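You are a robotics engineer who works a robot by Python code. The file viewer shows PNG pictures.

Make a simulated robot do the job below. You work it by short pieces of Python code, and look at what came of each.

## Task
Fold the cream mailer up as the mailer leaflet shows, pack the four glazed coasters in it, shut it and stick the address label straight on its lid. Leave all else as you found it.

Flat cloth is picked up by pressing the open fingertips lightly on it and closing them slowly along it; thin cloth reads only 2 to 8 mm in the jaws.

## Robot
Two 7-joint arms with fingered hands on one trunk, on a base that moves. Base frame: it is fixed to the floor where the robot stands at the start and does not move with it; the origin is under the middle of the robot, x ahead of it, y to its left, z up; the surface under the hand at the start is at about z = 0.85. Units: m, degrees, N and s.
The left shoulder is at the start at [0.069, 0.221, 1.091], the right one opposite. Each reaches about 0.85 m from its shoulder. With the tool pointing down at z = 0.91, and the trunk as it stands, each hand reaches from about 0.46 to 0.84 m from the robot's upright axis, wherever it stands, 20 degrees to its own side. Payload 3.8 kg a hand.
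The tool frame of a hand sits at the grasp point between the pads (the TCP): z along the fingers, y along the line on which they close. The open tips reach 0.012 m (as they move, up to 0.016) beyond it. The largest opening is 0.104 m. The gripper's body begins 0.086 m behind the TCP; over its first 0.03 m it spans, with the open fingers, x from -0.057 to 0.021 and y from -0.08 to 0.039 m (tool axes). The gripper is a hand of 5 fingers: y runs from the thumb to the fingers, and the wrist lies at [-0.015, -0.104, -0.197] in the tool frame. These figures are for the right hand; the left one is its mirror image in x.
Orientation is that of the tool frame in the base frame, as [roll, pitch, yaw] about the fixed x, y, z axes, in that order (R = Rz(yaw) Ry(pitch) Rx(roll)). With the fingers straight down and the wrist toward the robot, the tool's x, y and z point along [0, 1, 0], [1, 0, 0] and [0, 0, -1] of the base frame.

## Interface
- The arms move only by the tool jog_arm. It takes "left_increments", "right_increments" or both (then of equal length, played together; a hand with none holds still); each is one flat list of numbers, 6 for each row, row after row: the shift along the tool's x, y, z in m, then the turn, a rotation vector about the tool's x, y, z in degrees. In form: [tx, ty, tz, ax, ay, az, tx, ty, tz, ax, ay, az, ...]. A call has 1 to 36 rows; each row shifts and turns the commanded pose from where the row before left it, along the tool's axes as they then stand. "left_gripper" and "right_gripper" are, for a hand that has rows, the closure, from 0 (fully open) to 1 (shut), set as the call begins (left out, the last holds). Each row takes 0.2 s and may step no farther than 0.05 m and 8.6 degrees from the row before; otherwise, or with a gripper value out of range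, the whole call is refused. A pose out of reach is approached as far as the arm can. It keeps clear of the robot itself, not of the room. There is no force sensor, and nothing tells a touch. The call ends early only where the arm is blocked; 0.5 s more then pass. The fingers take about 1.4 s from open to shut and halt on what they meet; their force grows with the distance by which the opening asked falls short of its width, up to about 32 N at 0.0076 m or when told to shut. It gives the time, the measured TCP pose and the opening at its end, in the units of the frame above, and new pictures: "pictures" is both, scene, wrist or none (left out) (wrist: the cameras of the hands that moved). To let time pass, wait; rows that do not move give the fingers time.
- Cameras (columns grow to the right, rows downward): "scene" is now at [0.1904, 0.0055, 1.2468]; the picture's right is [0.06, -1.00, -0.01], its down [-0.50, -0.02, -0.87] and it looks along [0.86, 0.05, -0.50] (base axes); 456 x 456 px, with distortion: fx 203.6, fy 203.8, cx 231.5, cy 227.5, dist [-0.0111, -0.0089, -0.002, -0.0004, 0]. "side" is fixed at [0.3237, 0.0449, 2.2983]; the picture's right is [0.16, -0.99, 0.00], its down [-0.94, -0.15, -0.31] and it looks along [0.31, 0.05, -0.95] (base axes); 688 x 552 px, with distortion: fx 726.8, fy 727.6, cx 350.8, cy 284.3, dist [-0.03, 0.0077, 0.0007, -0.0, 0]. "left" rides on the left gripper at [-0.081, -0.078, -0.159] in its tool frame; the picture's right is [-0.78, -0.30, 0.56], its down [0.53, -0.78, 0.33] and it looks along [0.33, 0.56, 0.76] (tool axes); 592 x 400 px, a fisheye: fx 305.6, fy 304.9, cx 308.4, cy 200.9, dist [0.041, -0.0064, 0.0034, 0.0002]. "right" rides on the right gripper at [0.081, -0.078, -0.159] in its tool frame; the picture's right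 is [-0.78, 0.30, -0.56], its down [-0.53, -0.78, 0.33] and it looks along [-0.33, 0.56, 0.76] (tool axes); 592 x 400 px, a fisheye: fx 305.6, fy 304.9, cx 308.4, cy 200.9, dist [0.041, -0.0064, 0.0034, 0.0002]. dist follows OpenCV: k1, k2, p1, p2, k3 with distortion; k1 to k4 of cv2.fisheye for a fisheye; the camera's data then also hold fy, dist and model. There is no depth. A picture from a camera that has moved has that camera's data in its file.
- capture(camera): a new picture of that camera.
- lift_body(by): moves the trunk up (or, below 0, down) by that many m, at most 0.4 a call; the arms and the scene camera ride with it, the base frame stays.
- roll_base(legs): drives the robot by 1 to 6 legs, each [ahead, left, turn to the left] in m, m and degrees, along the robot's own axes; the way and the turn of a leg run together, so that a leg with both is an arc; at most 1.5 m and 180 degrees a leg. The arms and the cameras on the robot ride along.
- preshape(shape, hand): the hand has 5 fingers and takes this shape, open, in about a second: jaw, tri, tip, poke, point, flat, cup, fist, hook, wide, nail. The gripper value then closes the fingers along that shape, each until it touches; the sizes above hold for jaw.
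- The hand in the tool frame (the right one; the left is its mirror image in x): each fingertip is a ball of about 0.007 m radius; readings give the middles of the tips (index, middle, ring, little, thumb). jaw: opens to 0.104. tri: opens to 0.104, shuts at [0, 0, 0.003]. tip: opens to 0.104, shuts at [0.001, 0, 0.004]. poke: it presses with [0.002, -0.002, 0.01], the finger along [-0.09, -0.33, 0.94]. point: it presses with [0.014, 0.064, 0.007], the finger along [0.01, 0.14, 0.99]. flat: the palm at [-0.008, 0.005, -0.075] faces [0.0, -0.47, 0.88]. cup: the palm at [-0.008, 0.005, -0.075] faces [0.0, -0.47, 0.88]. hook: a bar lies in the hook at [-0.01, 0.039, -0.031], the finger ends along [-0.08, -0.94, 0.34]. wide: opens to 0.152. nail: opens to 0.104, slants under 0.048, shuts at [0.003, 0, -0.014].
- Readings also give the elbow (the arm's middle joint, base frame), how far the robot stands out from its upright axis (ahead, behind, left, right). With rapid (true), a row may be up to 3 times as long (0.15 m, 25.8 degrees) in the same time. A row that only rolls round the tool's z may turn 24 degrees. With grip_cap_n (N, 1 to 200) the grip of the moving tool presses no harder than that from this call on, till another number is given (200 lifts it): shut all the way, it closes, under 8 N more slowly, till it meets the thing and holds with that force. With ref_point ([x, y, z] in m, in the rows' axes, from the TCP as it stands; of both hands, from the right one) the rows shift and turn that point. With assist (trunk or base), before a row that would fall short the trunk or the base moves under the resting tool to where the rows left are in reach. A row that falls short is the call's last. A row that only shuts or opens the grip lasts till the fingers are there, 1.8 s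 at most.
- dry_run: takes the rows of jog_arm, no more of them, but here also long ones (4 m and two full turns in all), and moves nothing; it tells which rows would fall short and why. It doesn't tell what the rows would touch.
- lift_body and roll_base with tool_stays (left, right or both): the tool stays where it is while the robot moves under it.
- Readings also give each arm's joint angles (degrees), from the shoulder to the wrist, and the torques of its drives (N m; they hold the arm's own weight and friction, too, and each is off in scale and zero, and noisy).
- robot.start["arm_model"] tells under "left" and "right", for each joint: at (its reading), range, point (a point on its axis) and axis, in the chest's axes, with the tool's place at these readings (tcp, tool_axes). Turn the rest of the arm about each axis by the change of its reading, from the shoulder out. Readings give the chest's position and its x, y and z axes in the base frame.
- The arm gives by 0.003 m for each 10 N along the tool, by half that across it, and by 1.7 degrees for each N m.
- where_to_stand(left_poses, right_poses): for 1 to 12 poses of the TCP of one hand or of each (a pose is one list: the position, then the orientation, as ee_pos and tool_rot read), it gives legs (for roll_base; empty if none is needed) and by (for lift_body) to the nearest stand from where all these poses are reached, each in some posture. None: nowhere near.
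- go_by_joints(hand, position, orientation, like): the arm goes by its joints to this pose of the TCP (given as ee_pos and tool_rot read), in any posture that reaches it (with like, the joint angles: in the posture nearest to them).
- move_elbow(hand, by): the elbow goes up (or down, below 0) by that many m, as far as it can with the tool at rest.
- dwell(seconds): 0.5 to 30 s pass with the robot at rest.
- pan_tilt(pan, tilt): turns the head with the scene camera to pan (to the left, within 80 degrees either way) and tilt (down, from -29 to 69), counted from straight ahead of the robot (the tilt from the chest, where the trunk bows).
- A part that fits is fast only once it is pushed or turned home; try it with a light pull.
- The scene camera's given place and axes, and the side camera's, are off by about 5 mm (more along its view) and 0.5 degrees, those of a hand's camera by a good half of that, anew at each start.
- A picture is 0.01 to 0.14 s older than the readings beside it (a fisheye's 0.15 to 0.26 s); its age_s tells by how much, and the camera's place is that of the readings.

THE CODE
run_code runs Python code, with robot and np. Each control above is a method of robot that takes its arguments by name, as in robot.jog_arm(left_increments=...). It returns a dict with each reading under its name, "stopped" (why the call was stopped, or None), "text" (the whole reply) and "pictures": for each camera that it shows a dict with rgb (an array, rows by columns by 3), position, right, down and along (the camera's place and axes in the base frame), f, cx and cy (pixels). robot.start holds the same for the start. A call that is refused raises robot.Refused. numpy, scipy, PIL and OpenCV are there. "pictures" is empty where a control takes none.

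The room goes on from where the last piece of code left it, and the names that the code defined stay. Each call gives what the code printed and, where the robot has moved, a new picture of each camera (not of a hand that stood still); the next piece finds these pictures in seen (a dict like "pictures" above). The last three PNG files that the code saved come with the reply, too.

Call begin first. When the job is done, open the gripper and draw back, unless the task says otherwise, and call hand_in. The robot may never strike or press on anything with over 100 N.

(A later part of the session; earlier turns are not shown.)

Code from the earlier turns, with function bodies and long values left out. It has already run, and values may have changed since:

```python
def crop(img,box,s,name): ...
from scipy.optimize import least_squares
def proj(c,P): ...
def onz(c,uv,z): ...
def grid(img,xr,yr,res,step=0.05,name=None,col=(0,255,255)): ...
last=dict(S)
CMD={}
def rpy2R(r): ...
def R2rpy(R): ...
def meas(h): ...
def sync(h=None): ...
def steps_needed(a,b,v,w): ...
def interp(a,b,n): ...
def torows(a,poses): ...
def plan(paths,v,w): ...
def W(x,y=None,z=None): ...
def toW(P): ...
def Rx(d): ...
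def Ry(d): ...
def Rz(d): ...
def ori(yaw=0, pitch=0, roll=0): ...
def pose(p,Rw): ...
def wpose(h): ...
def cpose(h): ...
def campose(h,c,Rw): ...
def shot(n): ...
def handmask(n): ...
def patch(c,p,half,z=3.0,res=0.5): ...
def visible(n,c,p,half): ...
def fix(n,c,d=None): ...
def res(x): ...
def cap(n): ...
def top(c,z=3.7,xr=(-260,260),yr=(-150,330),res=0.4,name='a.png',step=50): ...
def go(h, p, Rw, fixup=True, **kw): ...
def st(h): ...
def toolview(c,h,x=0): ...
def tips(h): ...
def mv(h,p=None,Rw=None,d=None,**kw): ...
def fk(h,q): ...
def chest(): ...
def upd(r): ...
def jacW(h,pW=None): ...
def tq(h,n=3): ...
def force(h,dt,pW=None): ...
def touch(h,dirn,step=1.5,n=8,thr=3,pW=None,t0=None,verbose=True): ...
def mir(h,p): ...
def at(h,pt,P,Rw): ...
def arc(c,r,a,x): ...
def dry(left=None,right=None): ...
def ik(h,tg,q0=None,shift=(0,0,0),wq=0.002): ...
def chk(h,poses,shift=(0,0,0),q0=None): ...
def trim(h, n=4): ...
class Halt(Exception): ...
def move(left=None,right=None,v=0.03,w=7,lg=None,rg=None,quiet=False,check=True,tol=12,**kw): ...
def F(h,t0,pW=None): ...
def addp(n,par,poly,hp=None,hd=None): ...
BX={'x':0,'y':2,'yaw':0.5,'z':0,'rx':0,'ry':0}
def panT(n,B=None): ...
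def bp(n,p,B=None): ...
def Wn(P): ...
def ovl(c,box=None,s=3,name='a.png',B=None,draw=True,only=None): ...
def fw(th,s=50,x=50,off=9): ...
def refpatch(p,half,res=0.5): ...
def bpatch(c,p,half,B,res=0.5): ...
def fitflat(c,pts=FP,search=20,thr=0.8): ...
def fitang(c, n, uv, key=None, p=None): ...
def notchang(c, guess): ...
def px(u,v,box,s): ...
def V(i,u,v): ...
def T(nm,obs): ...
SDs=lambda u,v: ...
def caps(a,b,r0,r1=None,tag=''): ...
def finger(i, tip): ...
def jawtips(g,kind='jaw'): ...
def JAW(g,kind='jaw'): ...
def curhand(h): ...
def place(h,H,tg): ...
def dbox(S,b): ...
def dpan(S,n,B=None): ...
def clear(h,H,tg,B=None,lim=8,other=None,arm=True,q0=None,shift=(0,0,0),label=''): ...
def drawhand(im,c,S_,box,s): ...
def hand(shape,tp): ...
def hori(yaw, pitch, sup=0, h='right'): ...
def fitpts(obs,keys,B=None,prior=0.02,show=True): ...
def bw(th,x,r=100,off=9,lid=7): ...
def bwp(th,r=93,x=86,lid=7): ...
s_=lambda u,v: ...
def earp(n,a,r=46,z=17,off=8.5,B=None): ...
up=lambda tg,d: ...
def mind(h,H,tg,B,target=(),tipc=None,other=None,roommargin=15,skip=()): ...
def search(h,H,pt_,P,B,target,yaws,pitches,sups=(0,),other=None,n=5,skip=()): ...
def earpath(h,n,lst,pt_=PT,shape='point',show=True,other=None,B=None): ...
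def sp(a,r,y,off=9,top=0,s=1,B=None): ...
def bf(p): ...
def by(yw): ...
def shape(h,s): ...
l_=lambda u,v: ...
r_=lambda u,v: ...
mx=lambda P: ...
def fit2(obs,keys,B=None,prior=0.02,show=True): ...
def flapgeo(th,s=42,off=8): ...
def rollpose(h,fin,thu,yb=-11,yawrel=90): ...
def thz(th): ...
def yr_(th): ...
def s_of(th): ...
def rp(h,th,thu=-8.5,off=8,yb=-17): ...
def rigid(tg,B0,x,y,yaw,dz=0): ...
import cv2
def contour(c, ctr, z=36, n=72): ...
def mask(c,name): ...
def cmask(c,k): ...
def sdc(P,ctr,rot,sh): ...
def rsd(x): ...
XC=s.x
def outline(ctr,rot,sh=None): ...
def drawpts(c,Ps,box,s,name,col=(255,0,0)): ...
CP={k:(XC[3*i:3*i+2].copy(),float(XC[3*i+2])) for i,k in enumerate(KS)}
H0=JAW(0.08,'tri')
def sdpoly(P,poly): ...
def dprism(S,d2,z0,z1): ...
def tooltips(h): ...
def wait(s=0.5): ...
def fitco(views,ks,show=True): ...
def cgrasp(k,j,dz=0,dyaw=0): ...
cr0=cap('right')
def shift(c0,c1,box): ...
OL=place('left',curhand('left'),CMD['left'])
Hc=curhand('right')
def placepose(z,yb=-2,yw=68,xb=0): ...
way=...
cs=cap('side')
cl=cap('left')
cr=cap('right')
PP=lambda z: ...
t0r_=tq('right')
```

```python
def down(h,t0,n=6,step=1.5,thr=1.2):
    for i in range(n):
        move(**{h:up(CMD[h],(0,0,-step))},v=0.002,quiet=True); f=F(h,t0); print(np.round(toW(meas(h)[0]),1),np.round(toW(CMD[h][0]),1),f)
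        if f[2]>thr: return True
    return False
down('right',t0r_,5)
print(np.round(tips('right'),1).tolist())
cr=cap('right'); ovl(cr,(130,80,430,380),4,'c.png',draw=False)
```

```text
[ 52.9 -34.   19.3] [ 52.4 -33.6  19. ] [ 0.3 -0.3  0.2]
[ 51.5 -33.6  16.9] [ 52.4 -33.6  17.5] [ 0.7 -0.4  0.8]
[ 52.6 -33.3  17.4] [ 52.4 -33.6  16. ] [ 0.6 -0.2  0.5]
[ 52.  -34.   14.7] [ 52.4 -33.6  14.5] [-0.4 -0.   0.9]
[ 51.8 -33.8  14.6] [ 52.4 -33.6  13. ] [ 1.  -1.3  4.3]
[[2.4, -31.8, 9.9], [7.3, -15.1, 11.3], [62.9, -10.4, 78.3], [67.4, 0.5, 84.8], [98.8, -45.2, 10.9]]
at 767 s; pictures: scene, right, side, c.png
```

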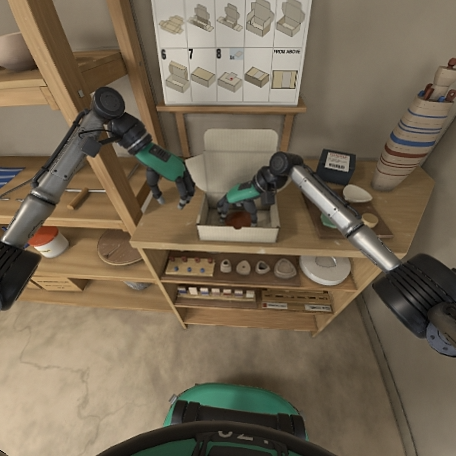

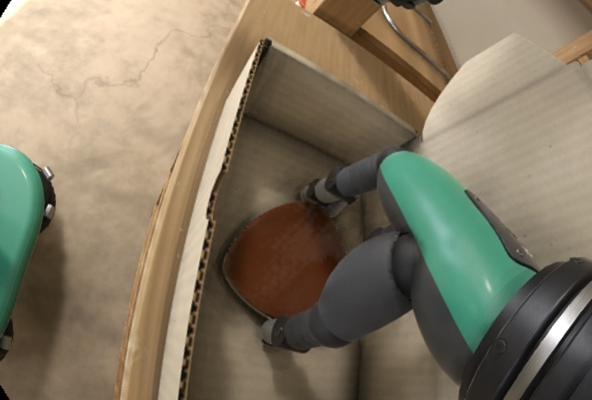

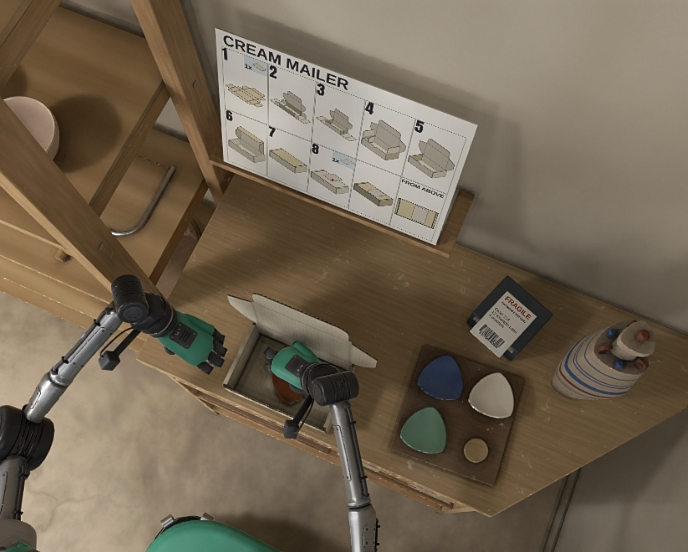

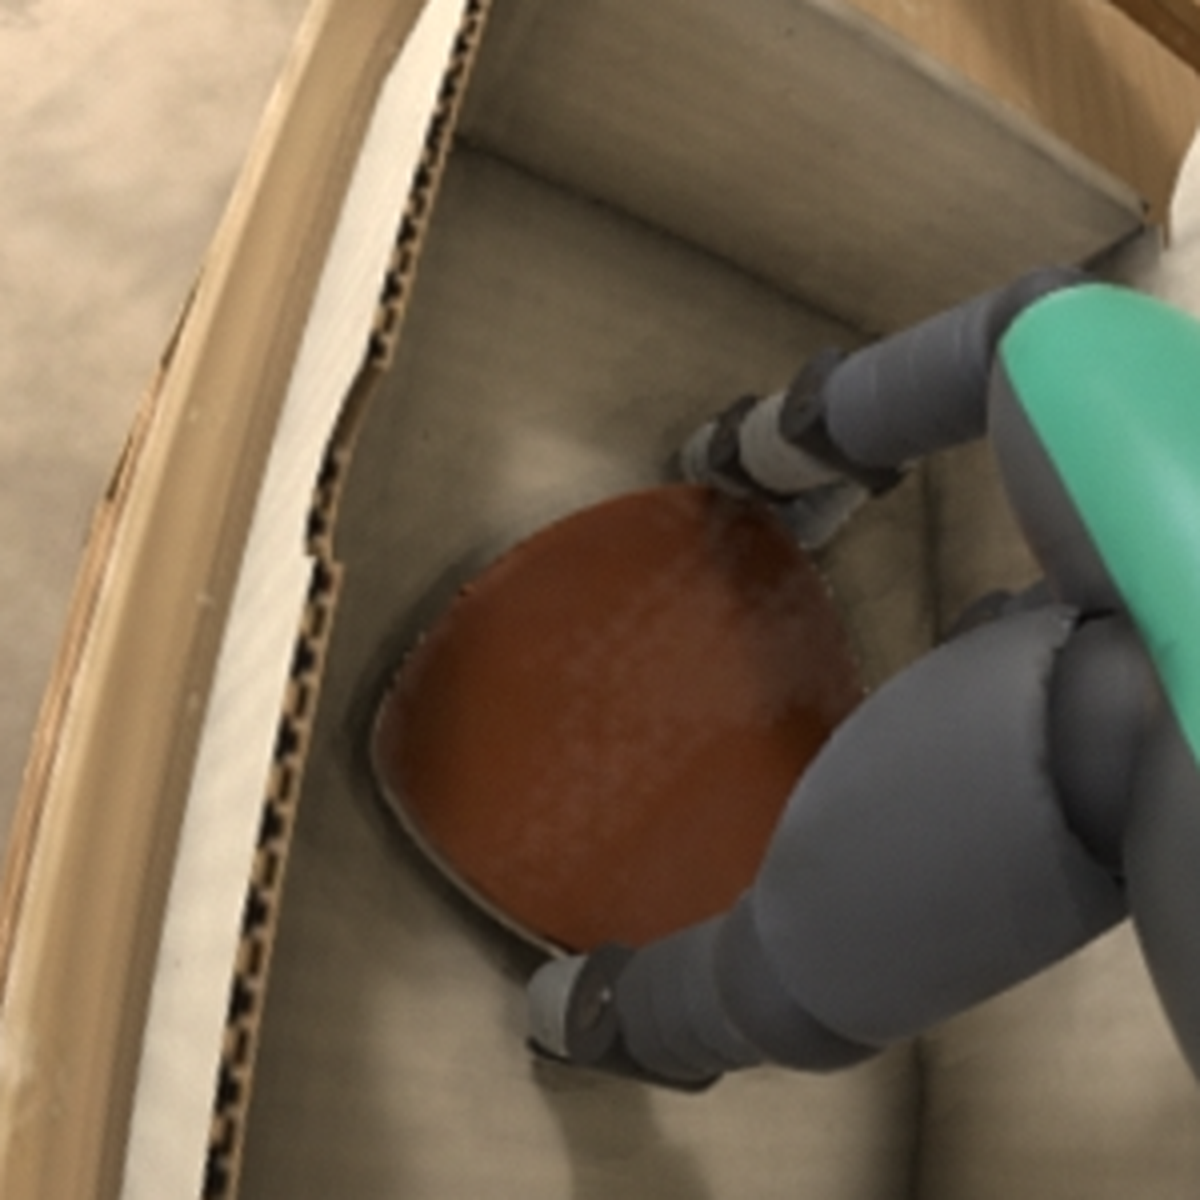

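```python
move(right=up(CMD['right'],(0,0,1.3)),v=0.002)
move(right=CMD['right'],rg=0.07); wait(1.0); print(tooltips('right').tolist())
cr0=cap('right')
move(right=[up(CMD['right'],(0,0,20)),up(CMD['right'],(0,-4,85))],v=0.01); wait()
cr1=cap('right')
move(right=pose((200,-60,110),ori(55,0)),v=0.025); wait(); cr2=cap('right'); cs=cap('side')
ovl(cr0,(130,80,430,380),4,'c.png',draw=False); ovl(cs,(210,295,390,465),6,'a.png')
```

```text
right at [ 51.  -34.   14.7] dev [-1.3 -0.4  0.4] [ 0.1 -0.  -0.1] w 0.0868 q [62.3, 10.7, -48.6, 66.3, 68.5, -72.3, -40.8]
right at [ 50.6 -34.   14.6] dev [-1.7 -0.5  0.3] [ 0.1 -0.  -0. ] w 0.0942 q [62.3, 10.7, -48.6, 66.3, 68.5, -72.2, -40.9]
[[8.9, 49.6, 5.7], [-8.0, 53.9, 2.9], [-25.5, -4.6, -63.7], [-37.2, -6.4, -70.2], [0.2, -53.9, 3.0]]
right at [ 51.3 -36.9  99.3] dev [-1.   0.6 -0. ] [ 0.1 -0.  -0. ] w 0.0971 q [68.2, 11.4, -45.8, 71.8, 70.0, -80.3, -34.3]
right at [199.7 -59.8 109. ] dev [-0.3  0.2 -1. ] [-0.1 -0.1  0.2] w 0.0971 q [57.6, 35.2, -37.5, 96.3, 68.4, -80.7, -15.4]
at 775 s; pictures: scene, right, side, c.png, a.png
```

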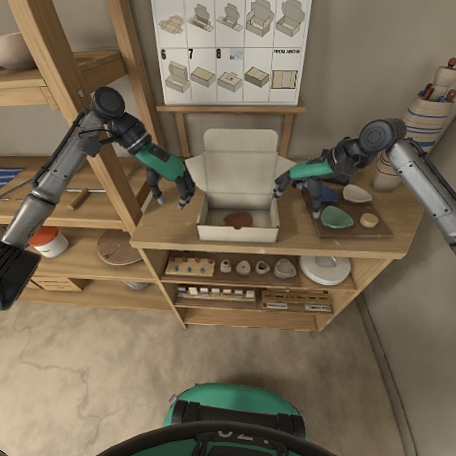

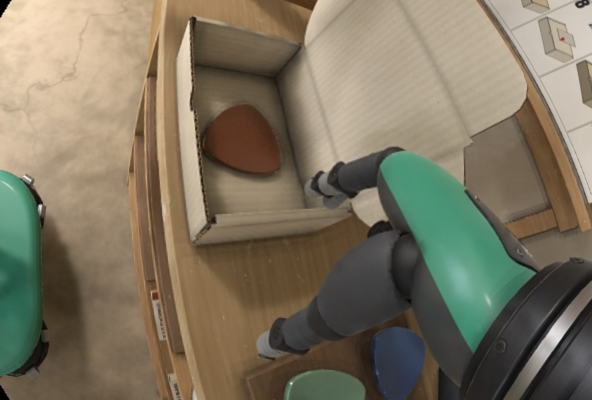

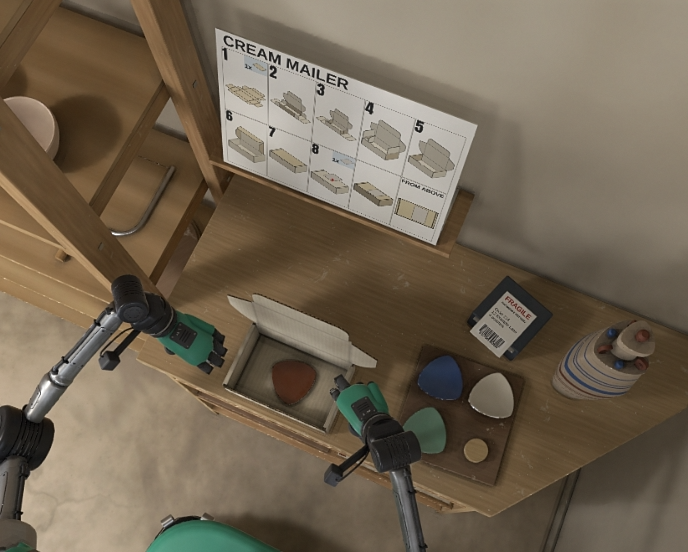

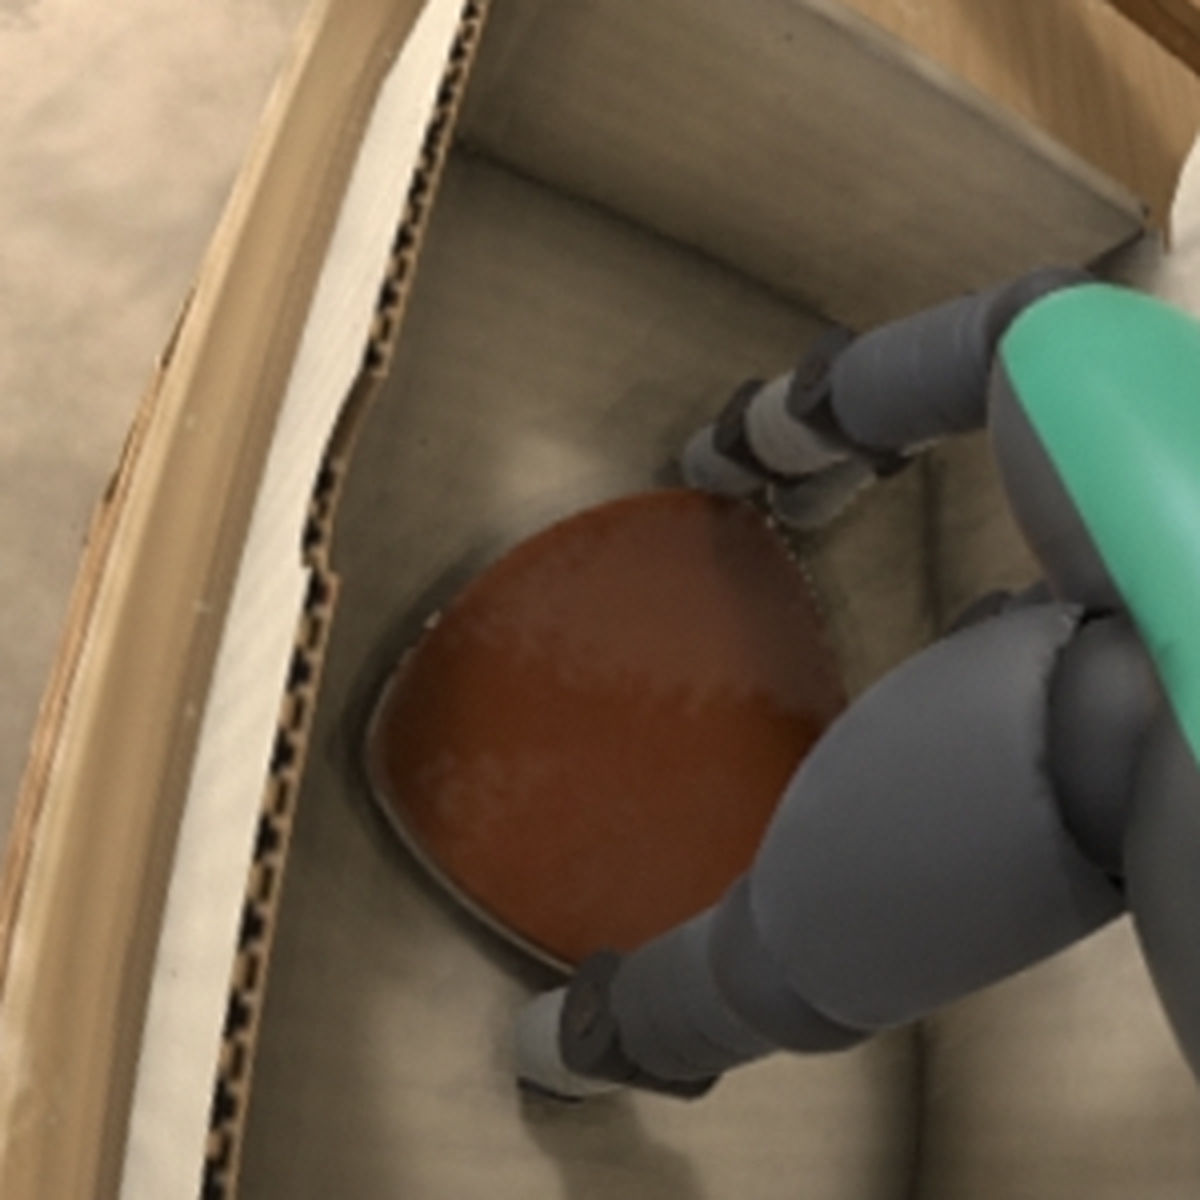

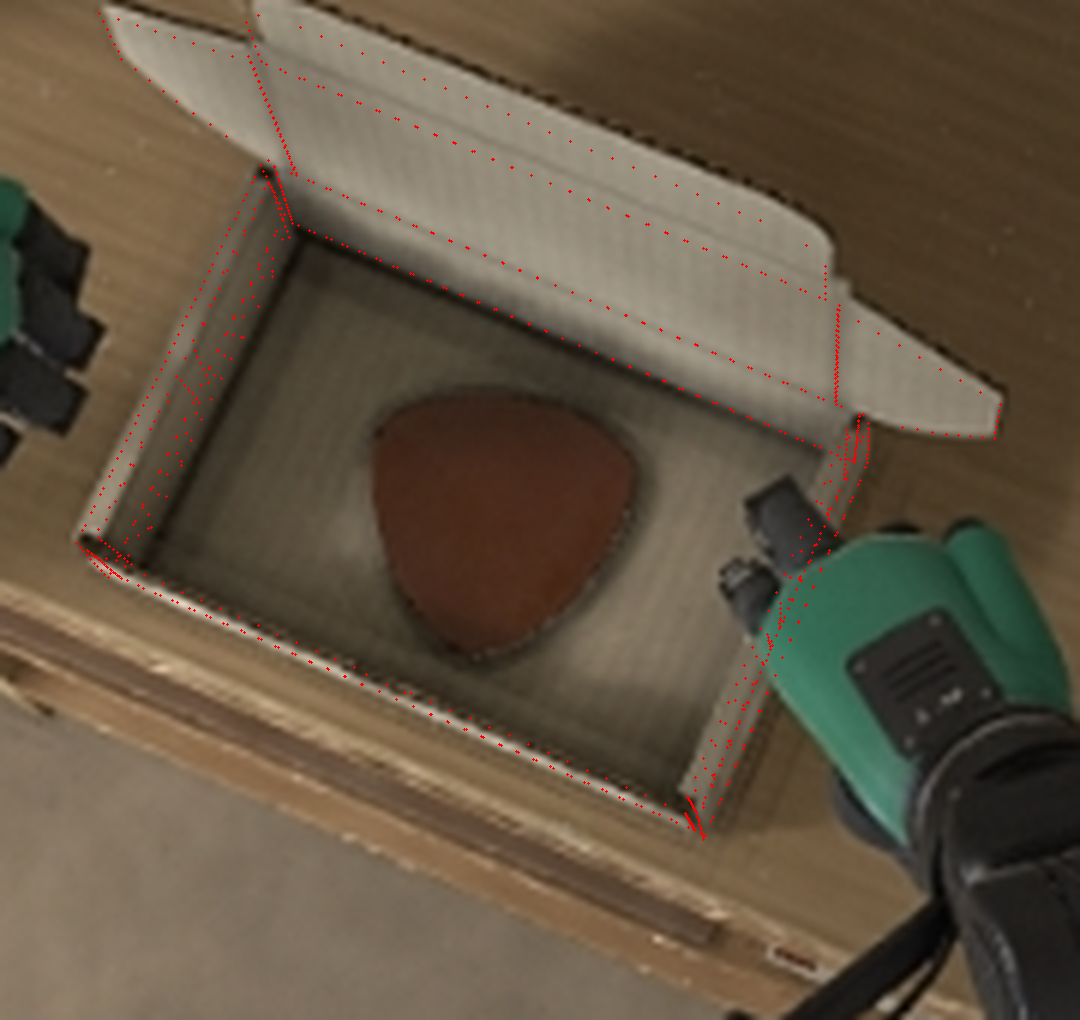

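```python
def cmask2(c,k,ctr,z):
    l,a,b=mask(c,k)
    m={'green':(a<-4)&(b>2)&(a>-22),'blue':b<-2,'white':(l>118)&(a<4.5)&(a>-4)&(b>8),'red':(a>10.5)}[k]
    m=cv2.morphologyEx(m.astype(np.uint8),cv2.MORPH_OPEN,np.ones((5,5),np.uint8))
    n,lab=cv2.connectedComponents(m)
    o=outline(ctr,0)*0+ctr; ring=np.array([ctr+22*np.array([np.cos(t),np.sin(t)]) for t in np.linspace(0,6.28,24)])
    uv=np.array(proj(c,np.array([W((*p,z)) for p in ring]))).reshape(-1,2)*4+1.5
    ids=[lab[int(v),int(u)] for u,v in uv if 0<=v<lab.shape[0] and 0<=u<lab.shape[1]]; ids=[i for i in ids if i>0]
    id_=np.bincount(ids).argmax()
    cn_=max(cv2.findContours((lab==id_).astype(np.uint8),cv2.RETR_EXTERNAL,cv2.CHAIN_APPROX_NONE)[0],key=len)[:,0].astype(float)
    return (cn_[::max(1,len(cn_)//150)]-1.5)/4
def fit1(cams,k,ctr,rot,z=34.5,freez=False):
    D=[]
    for c in cams:
        uv=cmask2(c,k,np.array(ctr),z)
        P0_=np.array([np.ravel(toW(np.ravel(onz(c,u,0.85)))) for u in uv]); P1_=np.array([np.ravel(toW(np.ravel(onz(c,u,0.90)))) for u in uv])
        D.append((P0_[:,:2],(P1_-P0_)[:,:2]/50))
    p0=np.vstack([d[0] for d in D]); dp=np.vstack([d[1] for d in D])
    def rs(x,m): 
        zz=x[3] if freez else z
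        return np.r_[np.min([sdc(p0[m]+dp[m]*q,x[:2],x[2],XC[12:16]) for q in (zz-2.5,zz,zz+2.5)],0),0.01*(x[3]-z)]
    x=np.r_[ctr,rot,z]; al=np.ones(len(p0),bool)
    for lim in (6,3,1.5):
        m=np.abs(rs(x,al)[:-1])<lim; s=least_squares(rs,x,args=(m,),loss='cauchy',f_scale=0.7); x=s.x
    print(k,np.round(x,1),m.sum(),len(m),round(s.fun.std(),2)); return x
XR=fit1([cr1,cr2],'red',[55,-34],167,8,True)
k='green'; tgR,yw=cgrasp(k,0); clear('right',H0,tgR,BX,lim=-50)
move(right=[up(tgR,(-20,-20,70)),up(tgR,(0,0,45)),up(tgR,(0,0,18))],v=0.02,rg=0.09); trim('right'); wait()
cr=cap('right'); x=fit1([cr],k,*CP[k]); print(CP[k]); print(tooltips('right').tolist())
Ps=np.vstack([np.c_[outline(x[:2],x[2])[::2],np.full(90,z)] for z in XC[16:18]]); drawpts(cr,Ps,(180,120,430,390),4,'a.png',(255,255,0))
print(np.round(toW(meas('right')[0]),1),np.round(toW(CMD['right'][0]),1))
```

```text
red [ 54.1 -34.  167.3   4.6] 141 338 0.66
 r [334, -14, 38] q[44, 42, -31, 97, 40, -73, 22] 
right at [332.4 -14.   56. ] dev [-1.8  0.3  0.2] [-0.1  0.2  0.2] w 0.0966 q [48.3, 45.0, -34.6, 97.7, 43.2, -73.5, 24.5]
right trim [-0.6 -0.2 -0.1] [-0.1  0.2  0.2]
green [335.8 -17.7  96.   34.5] 122 166 0.24
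(array([334.5231, -17.3142]), 96.00376798702386)
[[7.4, 50.2, 5.9], [-8.0, 53.5, 4.0], [-25.2, -6.5, -55.0], [-35.9, -8.5, -62.0], [-0.1, -54.2, 3.2]]
[334.1 -14.6  54.8] [334.2 -14.3  55.8]
at 781 s; pictures: scene, right, side, a.png
```

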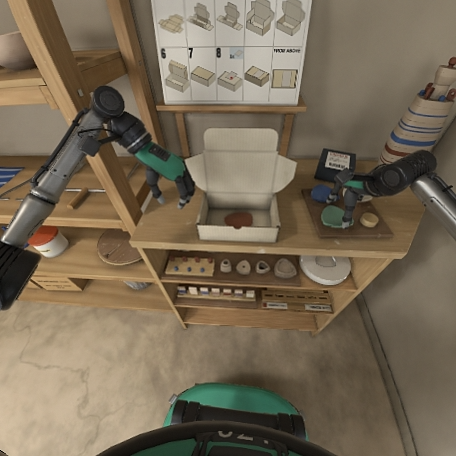

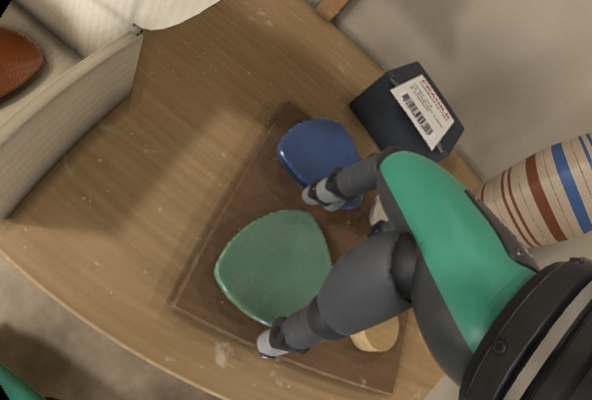

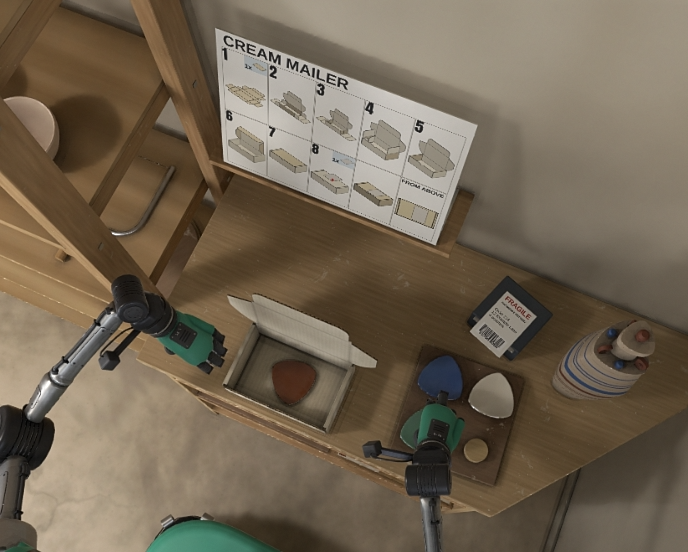

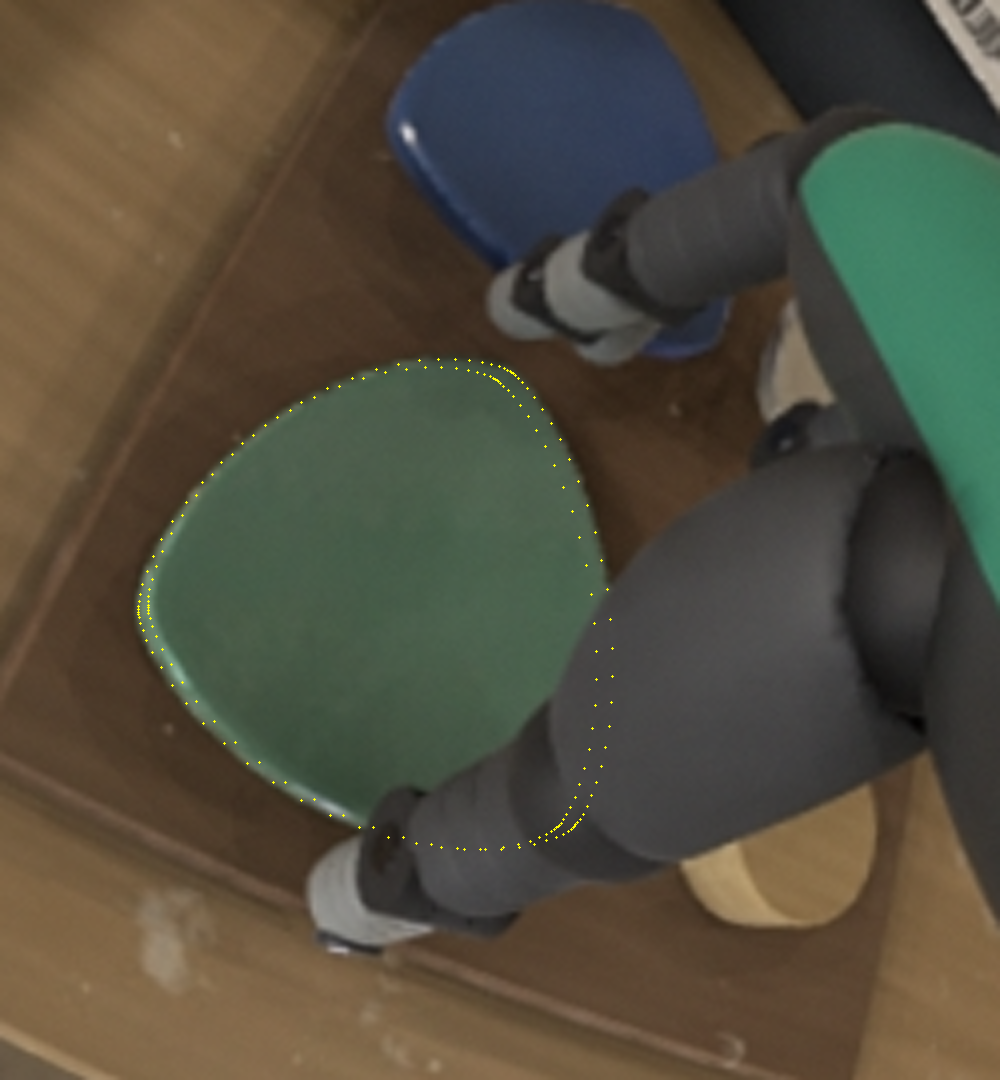

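```python
move(right=up(CMD['right'],(0.6,0.5,0)),v=0.003,rg=0.04); wait(); move(right=CMD['right'],rg=0.07); wait(); print(tooltips('right').tolist())
t0r_=tq('right')
move(right=up(CMD['right'],(0,0,-10)),v=0.003); print(F('right',t0r_))
move(right=up(CMD['right'],(0,0,-7.5)),v=0.003); print(F('right',t0r_)); print(np.round(tips('right'),1).tolist())
cr0=cap('right')
move(right=CMD['right'],rg=0.3,grip_cap_n=5); wait(1.5); st('right'); print(tooltips('right').tolist())
cr1=cap('right')
move(right=up(CMD['right'],(0,0,6)),v=0.0012); wait(3); st('right'); print(tooltips('right').tolist())
cr=cap('right')
crop(cr0['rgb'],(200,150,400,370),4,'a.png');crop(cr1['rgb'],(200,150,400,370),4,'b.png'); crop(cr['rgb'],(200,150,400,370),4,'c.png')
```

```text
right at [334.2 -14.6  54.9] dev [-0.6 -0.8 -0.9] [-0.1  0.2  0.2] w 0.0976 q [48.2, 44.9, -34.6, 97.7, 43.2, -73.4, 24.5]
right at [334.2 -14.6  54.9] dev [-0.6 -0.8 -0.9] [-0.1  0.2  0.2] w 0.0972 q [48.2, 44.9, -34.6, 97.7, 43.2, -73.4, 24.5]
[[9.8, 54.9, 4.3], [-8.9, 55.7, 3.7], [-25.2, -6.5, -55.0], [-36.9, -8.0, -60.7], [-0.1, -55.8, 3.3]]
right at [335.6 -14.1  45.9] dev [ 0.8 -0.3  0.1] [-0.1  0.2  0.2] w 0.095 q [47.3, 44.8, -34.8, 97.1, 42.7, -72.1, 24.3]
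[-0.3  0.3 -0.1]
right at [334.  -12.6  38.7] dev [-0.8  1.2  0.4] [-0.1  0.2  0.2] w 0.0946 q [46.7, 44.6, -35.0, 96.6, 42.2, -71.2, 24.3]
[ 0.1 -2.   2.4]
[[318.3, 41.0, 35.1], [337.4, 43.1, 35.8], [360.0, -17.0, 93.5], [371.8, -17.3, 99.2], [340.0, -68.0, 34.7]]
right at [334.  -12.4  38.5] dev [-0.8  1.4  0.2] [-0.1  0.2  0.2] w 0.0847 q [46.7, 44.6, -35.1, 96.6, 42.2, -71.2, 24.3]
right at [333.9 -12.3  38.5] dev [-0.9  1.5  0.2] [-0.1  0.2  0.2] w 0.0853 q [46.7, 44.6, -35.1, 96.6, 42.2, -71.2, 24.3]
[[7.9, 48.3, 3.8], [-9.2, 48.4, 3.7], [-25.4, -4.9, -63.5], [-36.4, -6.8, -69.0], [-0.5, -48.2, 3.4]]
right at [335.1 -12.8  44.1] dev [ 0.3  1.  -0.2] [-0.1  0.2  0.2] w 0.0853 q [47.2, 44.7, -34.8, 96.9, 42.5, -72.0, 24.3]
right at [335.2 -12.8  44. ] dev [ 0.4  1.  -0.3] [-0.1  0.2  0.2] w 0.0824 q [47.2, 44.7, -34.8, 96.9, 42.5, -71.9, 24.3]
[[7.9, 48.3, 3.8], [-9.4, 48.5, 5.1], [-25.4, -4.9, -63.5], [-36.4, -6.8, -69.0], [0.8, -48.5, 2.7]]
at 794 s; pictures: scene, right, side, a.png, b.png, c.png
```

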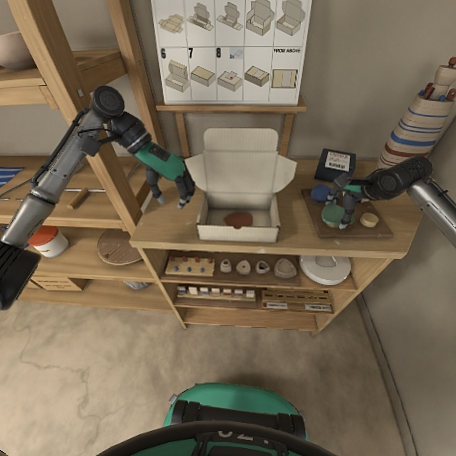

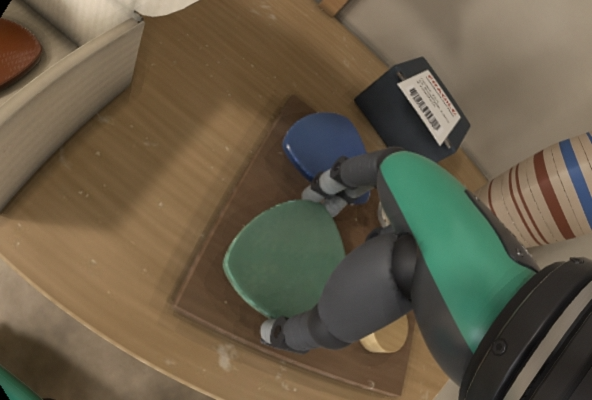

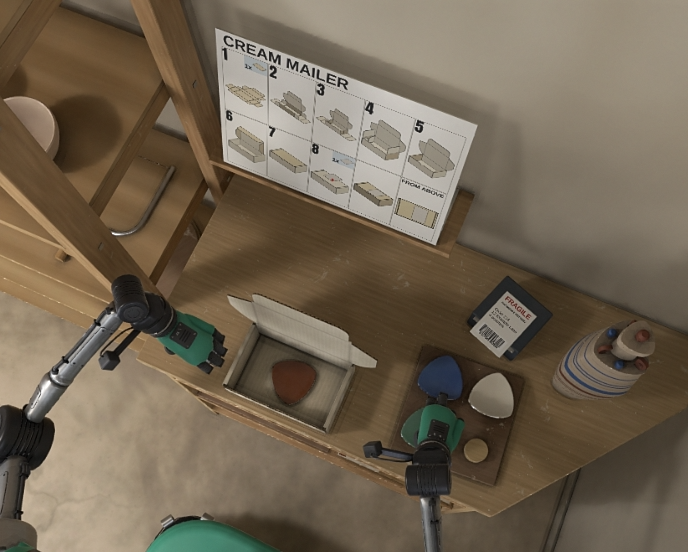

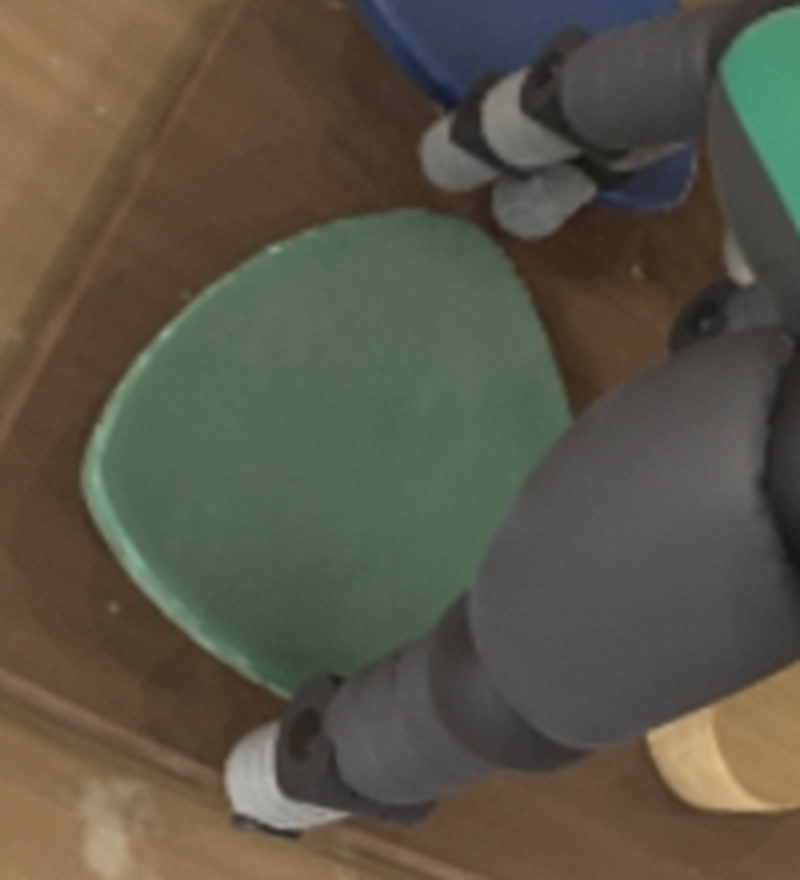

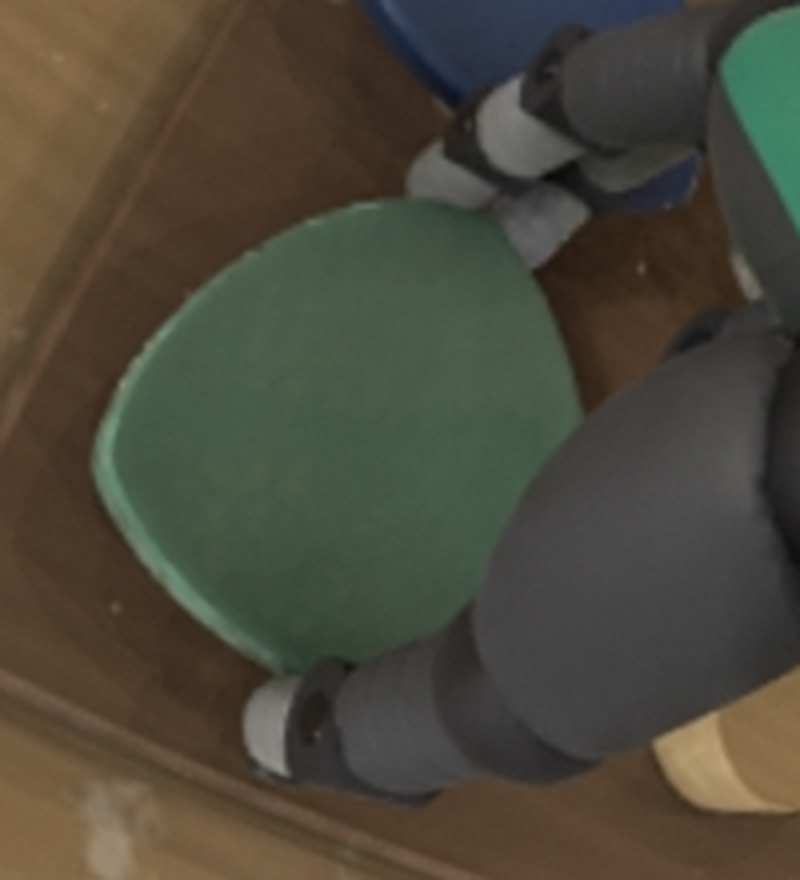

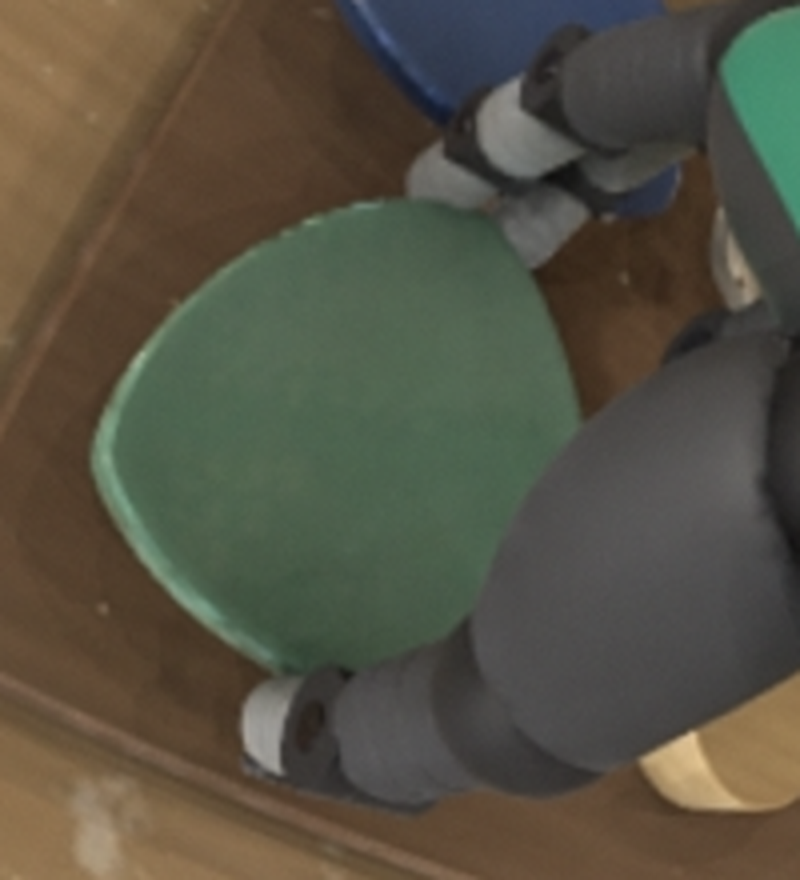

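```python
def cen(c,k):
    l,a_,b_=mask(c,''); m={'green':(a_<-4)&(b_>2),'blue':b_<-2,'white':(l>118)&(np.abs(a_)<4.5)&(b_>8),'red':a_>10.5}[k][205*4:320*4,215*4:345*4]; yy,xx=np.nonzero(m); return np.round([m.sum()/16,xx.mean()/4,yy.mean()/4],1)
print(cen(cr1,'green'),cen(cr,'green')); wait(4); cr=cap('right'); print(cen(cr,'green'))
def PS(z): return pose((51.3,-33.3,z),ori(77.3,0.8))
way=[up(CMD['right'],(0,-5,20)),pose((265,-45,92),ori(62,0.8)),up(PS(97),(100,-12,0)),up(PS(97),(0,-5,0))]
move(right=way[:2],v=0.012,w=4); move(right=way[2:],v=0.012,w=4); print(cen(cap('right'),'green'))
move(right=[PS(70),PS(27)],v=0.007); trim('right')
t0r_=tq('right'); cr0=cap('right'); print(cen(cr0,'green'))
down('right',t0r_,9)
cr=cap('right'); crop(cr0['rgb'],(180,150,400,370),4,'a.png'); crop(cr['rgb'],(180,150,400,370),4,'b.png')
```

```text
[9979.4   69.5   53.6] [10138.4    69.6    54.2]
[10095.6    70.3    54.4]
right at [264.9 -45.3  91.2] dev [-0.1 -0.3 -0.8] [ 0.3 -0.1  0.1] w 0.0801 q [56.6, 39.8, -34.6, 88.3, 77.7, -80.4, -33.6]
right at [ 50.9 -39.5  96. ] dev [-0.4 -1.2 -1. ] [ 0.2 -0.   0.1] w 0.0837 q [69.0, 12.0, -47.6, 71.5, 71.6, -79.2, -34.6]
[9884.    69.3   53.4]
right at [ 51.9 -32.3  25. ] dev [ 0.6  1.  -2. ] [ 0.2 -0.   0.1] w 0.0819 q [63.7, 11.1, -49.0, 66.7, 69.8, -73.0, -40.6]
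right trim [-0.1  1.6 -1.9] [ 0.2 -0.   0.1]
[9775.3   70.2   53.6]
[ 50.7 -36.   25.4] [ 51.3 -33.3  25.5] [ 0.3 -0.1  0.2]
[ 49.6 -35.1  24.3] [ 51.3 -33.3  24. ] [0.3 0.1 0.5]
[ 50.1 -34.8  23.2] [ 51.3 -33.3  22.5] [0.5 0.1 0.1]
[ 51.  -35.9  21.4] [ 51.3 -33.3  21. ] [ 0.4 -0.4  0.7]
[ 51.4 -33.9  20.9] [ 51.3 -33.3  19.5] [ 0.5 -0.2  0.5]
[ 51.6 -35.   19.6] [ 51.3 -33.3  18. ] [0.2 0.5 1.6]
at 817 s; pictures: scene, right, side, a.png, b.png
```

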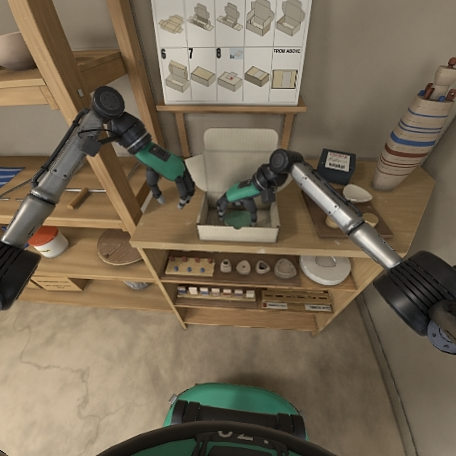

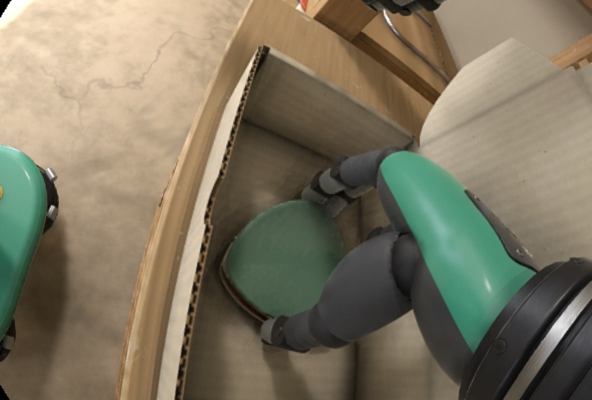

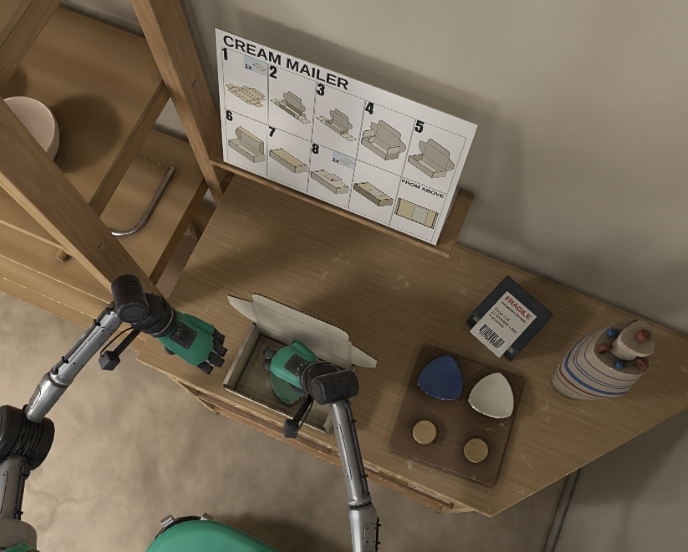

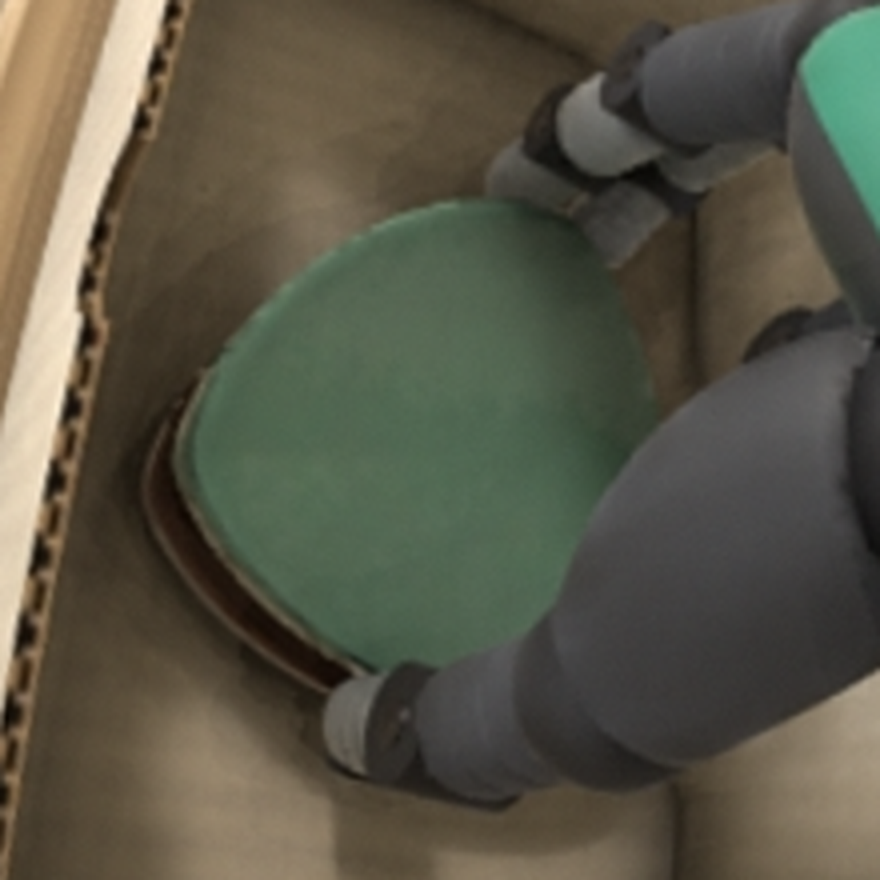

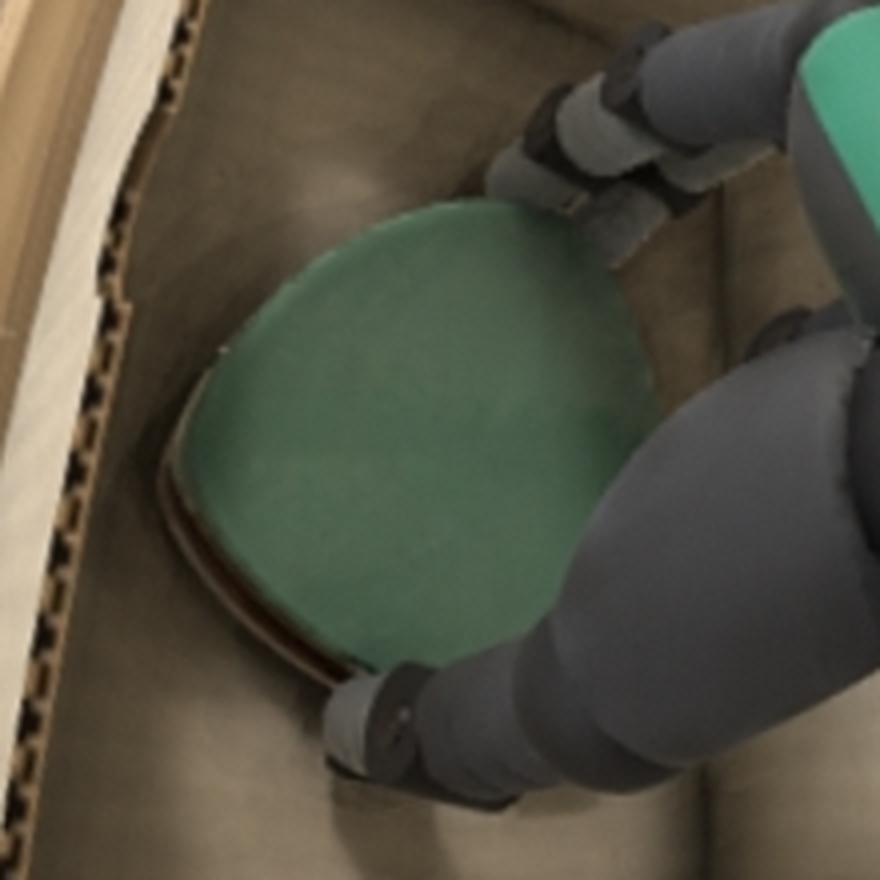

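```python
move(right=CMD['right'],rg=0.05); wait(1.0); print(tooltips('right').tolist())
move(right=[up(CMD['right'],(0,0,20)),up(CMD['right'],(0,-4,80))],v=0.01); wait()
cr1=cap('right')
move(right=pose((200,-60,110),ori(55,0)),v=0.025); wait(); cr2=cap('right'); cs=cap('side')
XG=fit1([cr1,cr2],'green',[54,-34],167,13,True)
move(right=pose((440,0,110),ori(15,0)),v=0.03); wait(); cr3=cap('right')
for k in ['blue','white']:
    x=fit1([cr3],k,*CP[k]); x2=fit1([cs],k,*CP[k]); print(CP[k])
ovl(cs,(210,295,390,465),6,'a.png',draw=False); ovl(cr3,(60,0,460,300),3,'b.png',draw=False)
```

```text
right at [ 51.6 -35.   19.2] dev [ 0.3 -1.7  1.2] [-0.3 -0.1  0.1] w 0.0972 q [63.1, 10.9, -49.1, 66.4, 69.7, -72.8, -40.8]
[[9.0, 55.4, 3.3], [-8.4, 56.2, 4.1], [-24.3, -7.0, -55.9], [-36.1, -8.9, -61.9], [0.5, -57.2, 2.9]]
right at [ 51.7 -39.   98.8] dev [ 0.4 -1.7  0.8] [-0.3 -0.1  0.1] w 0.0972 q [69.6, 12.0, -47.8, 70.9, 72.4, -79.5, -34.5]
right at [200.9 -63.2 110.9] dev [ 0.9 -3.2  0.9] [ 0.  -0.3  0.2] w 0.0972 q [58.9, 36.9, -39.5, 97.2, 69.8, -79.7, -14.3]
green [ 52.9 -34.7 167.4  15. ] 272 344 0.67
right at [440.9  -3.  112.1] dev [ 0.9 -3.   2.1] [-0.1 -0.1 -0. ] w 0.0972 q [54.6, 52.2, -28.6, 85.0, 62.3, -73.9, -1.4]
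blue [323.8  89.2  95.5  34.5] 158 158 0.33
blue [324.2  89.8  94.6  34.5] 163 173 0.42
(array([323.7583,  89.9686]), 95.73454430579395)
white [428.6 102.   91.6  34.5] 92 157 0.49
white [426.7  98.4  93.   34.5] 106 191 0.52
(array([427.2787, 101.2341]), 95.87240167595472)
at 827 s; pictures: scene, right, side, a.png, b.png
```

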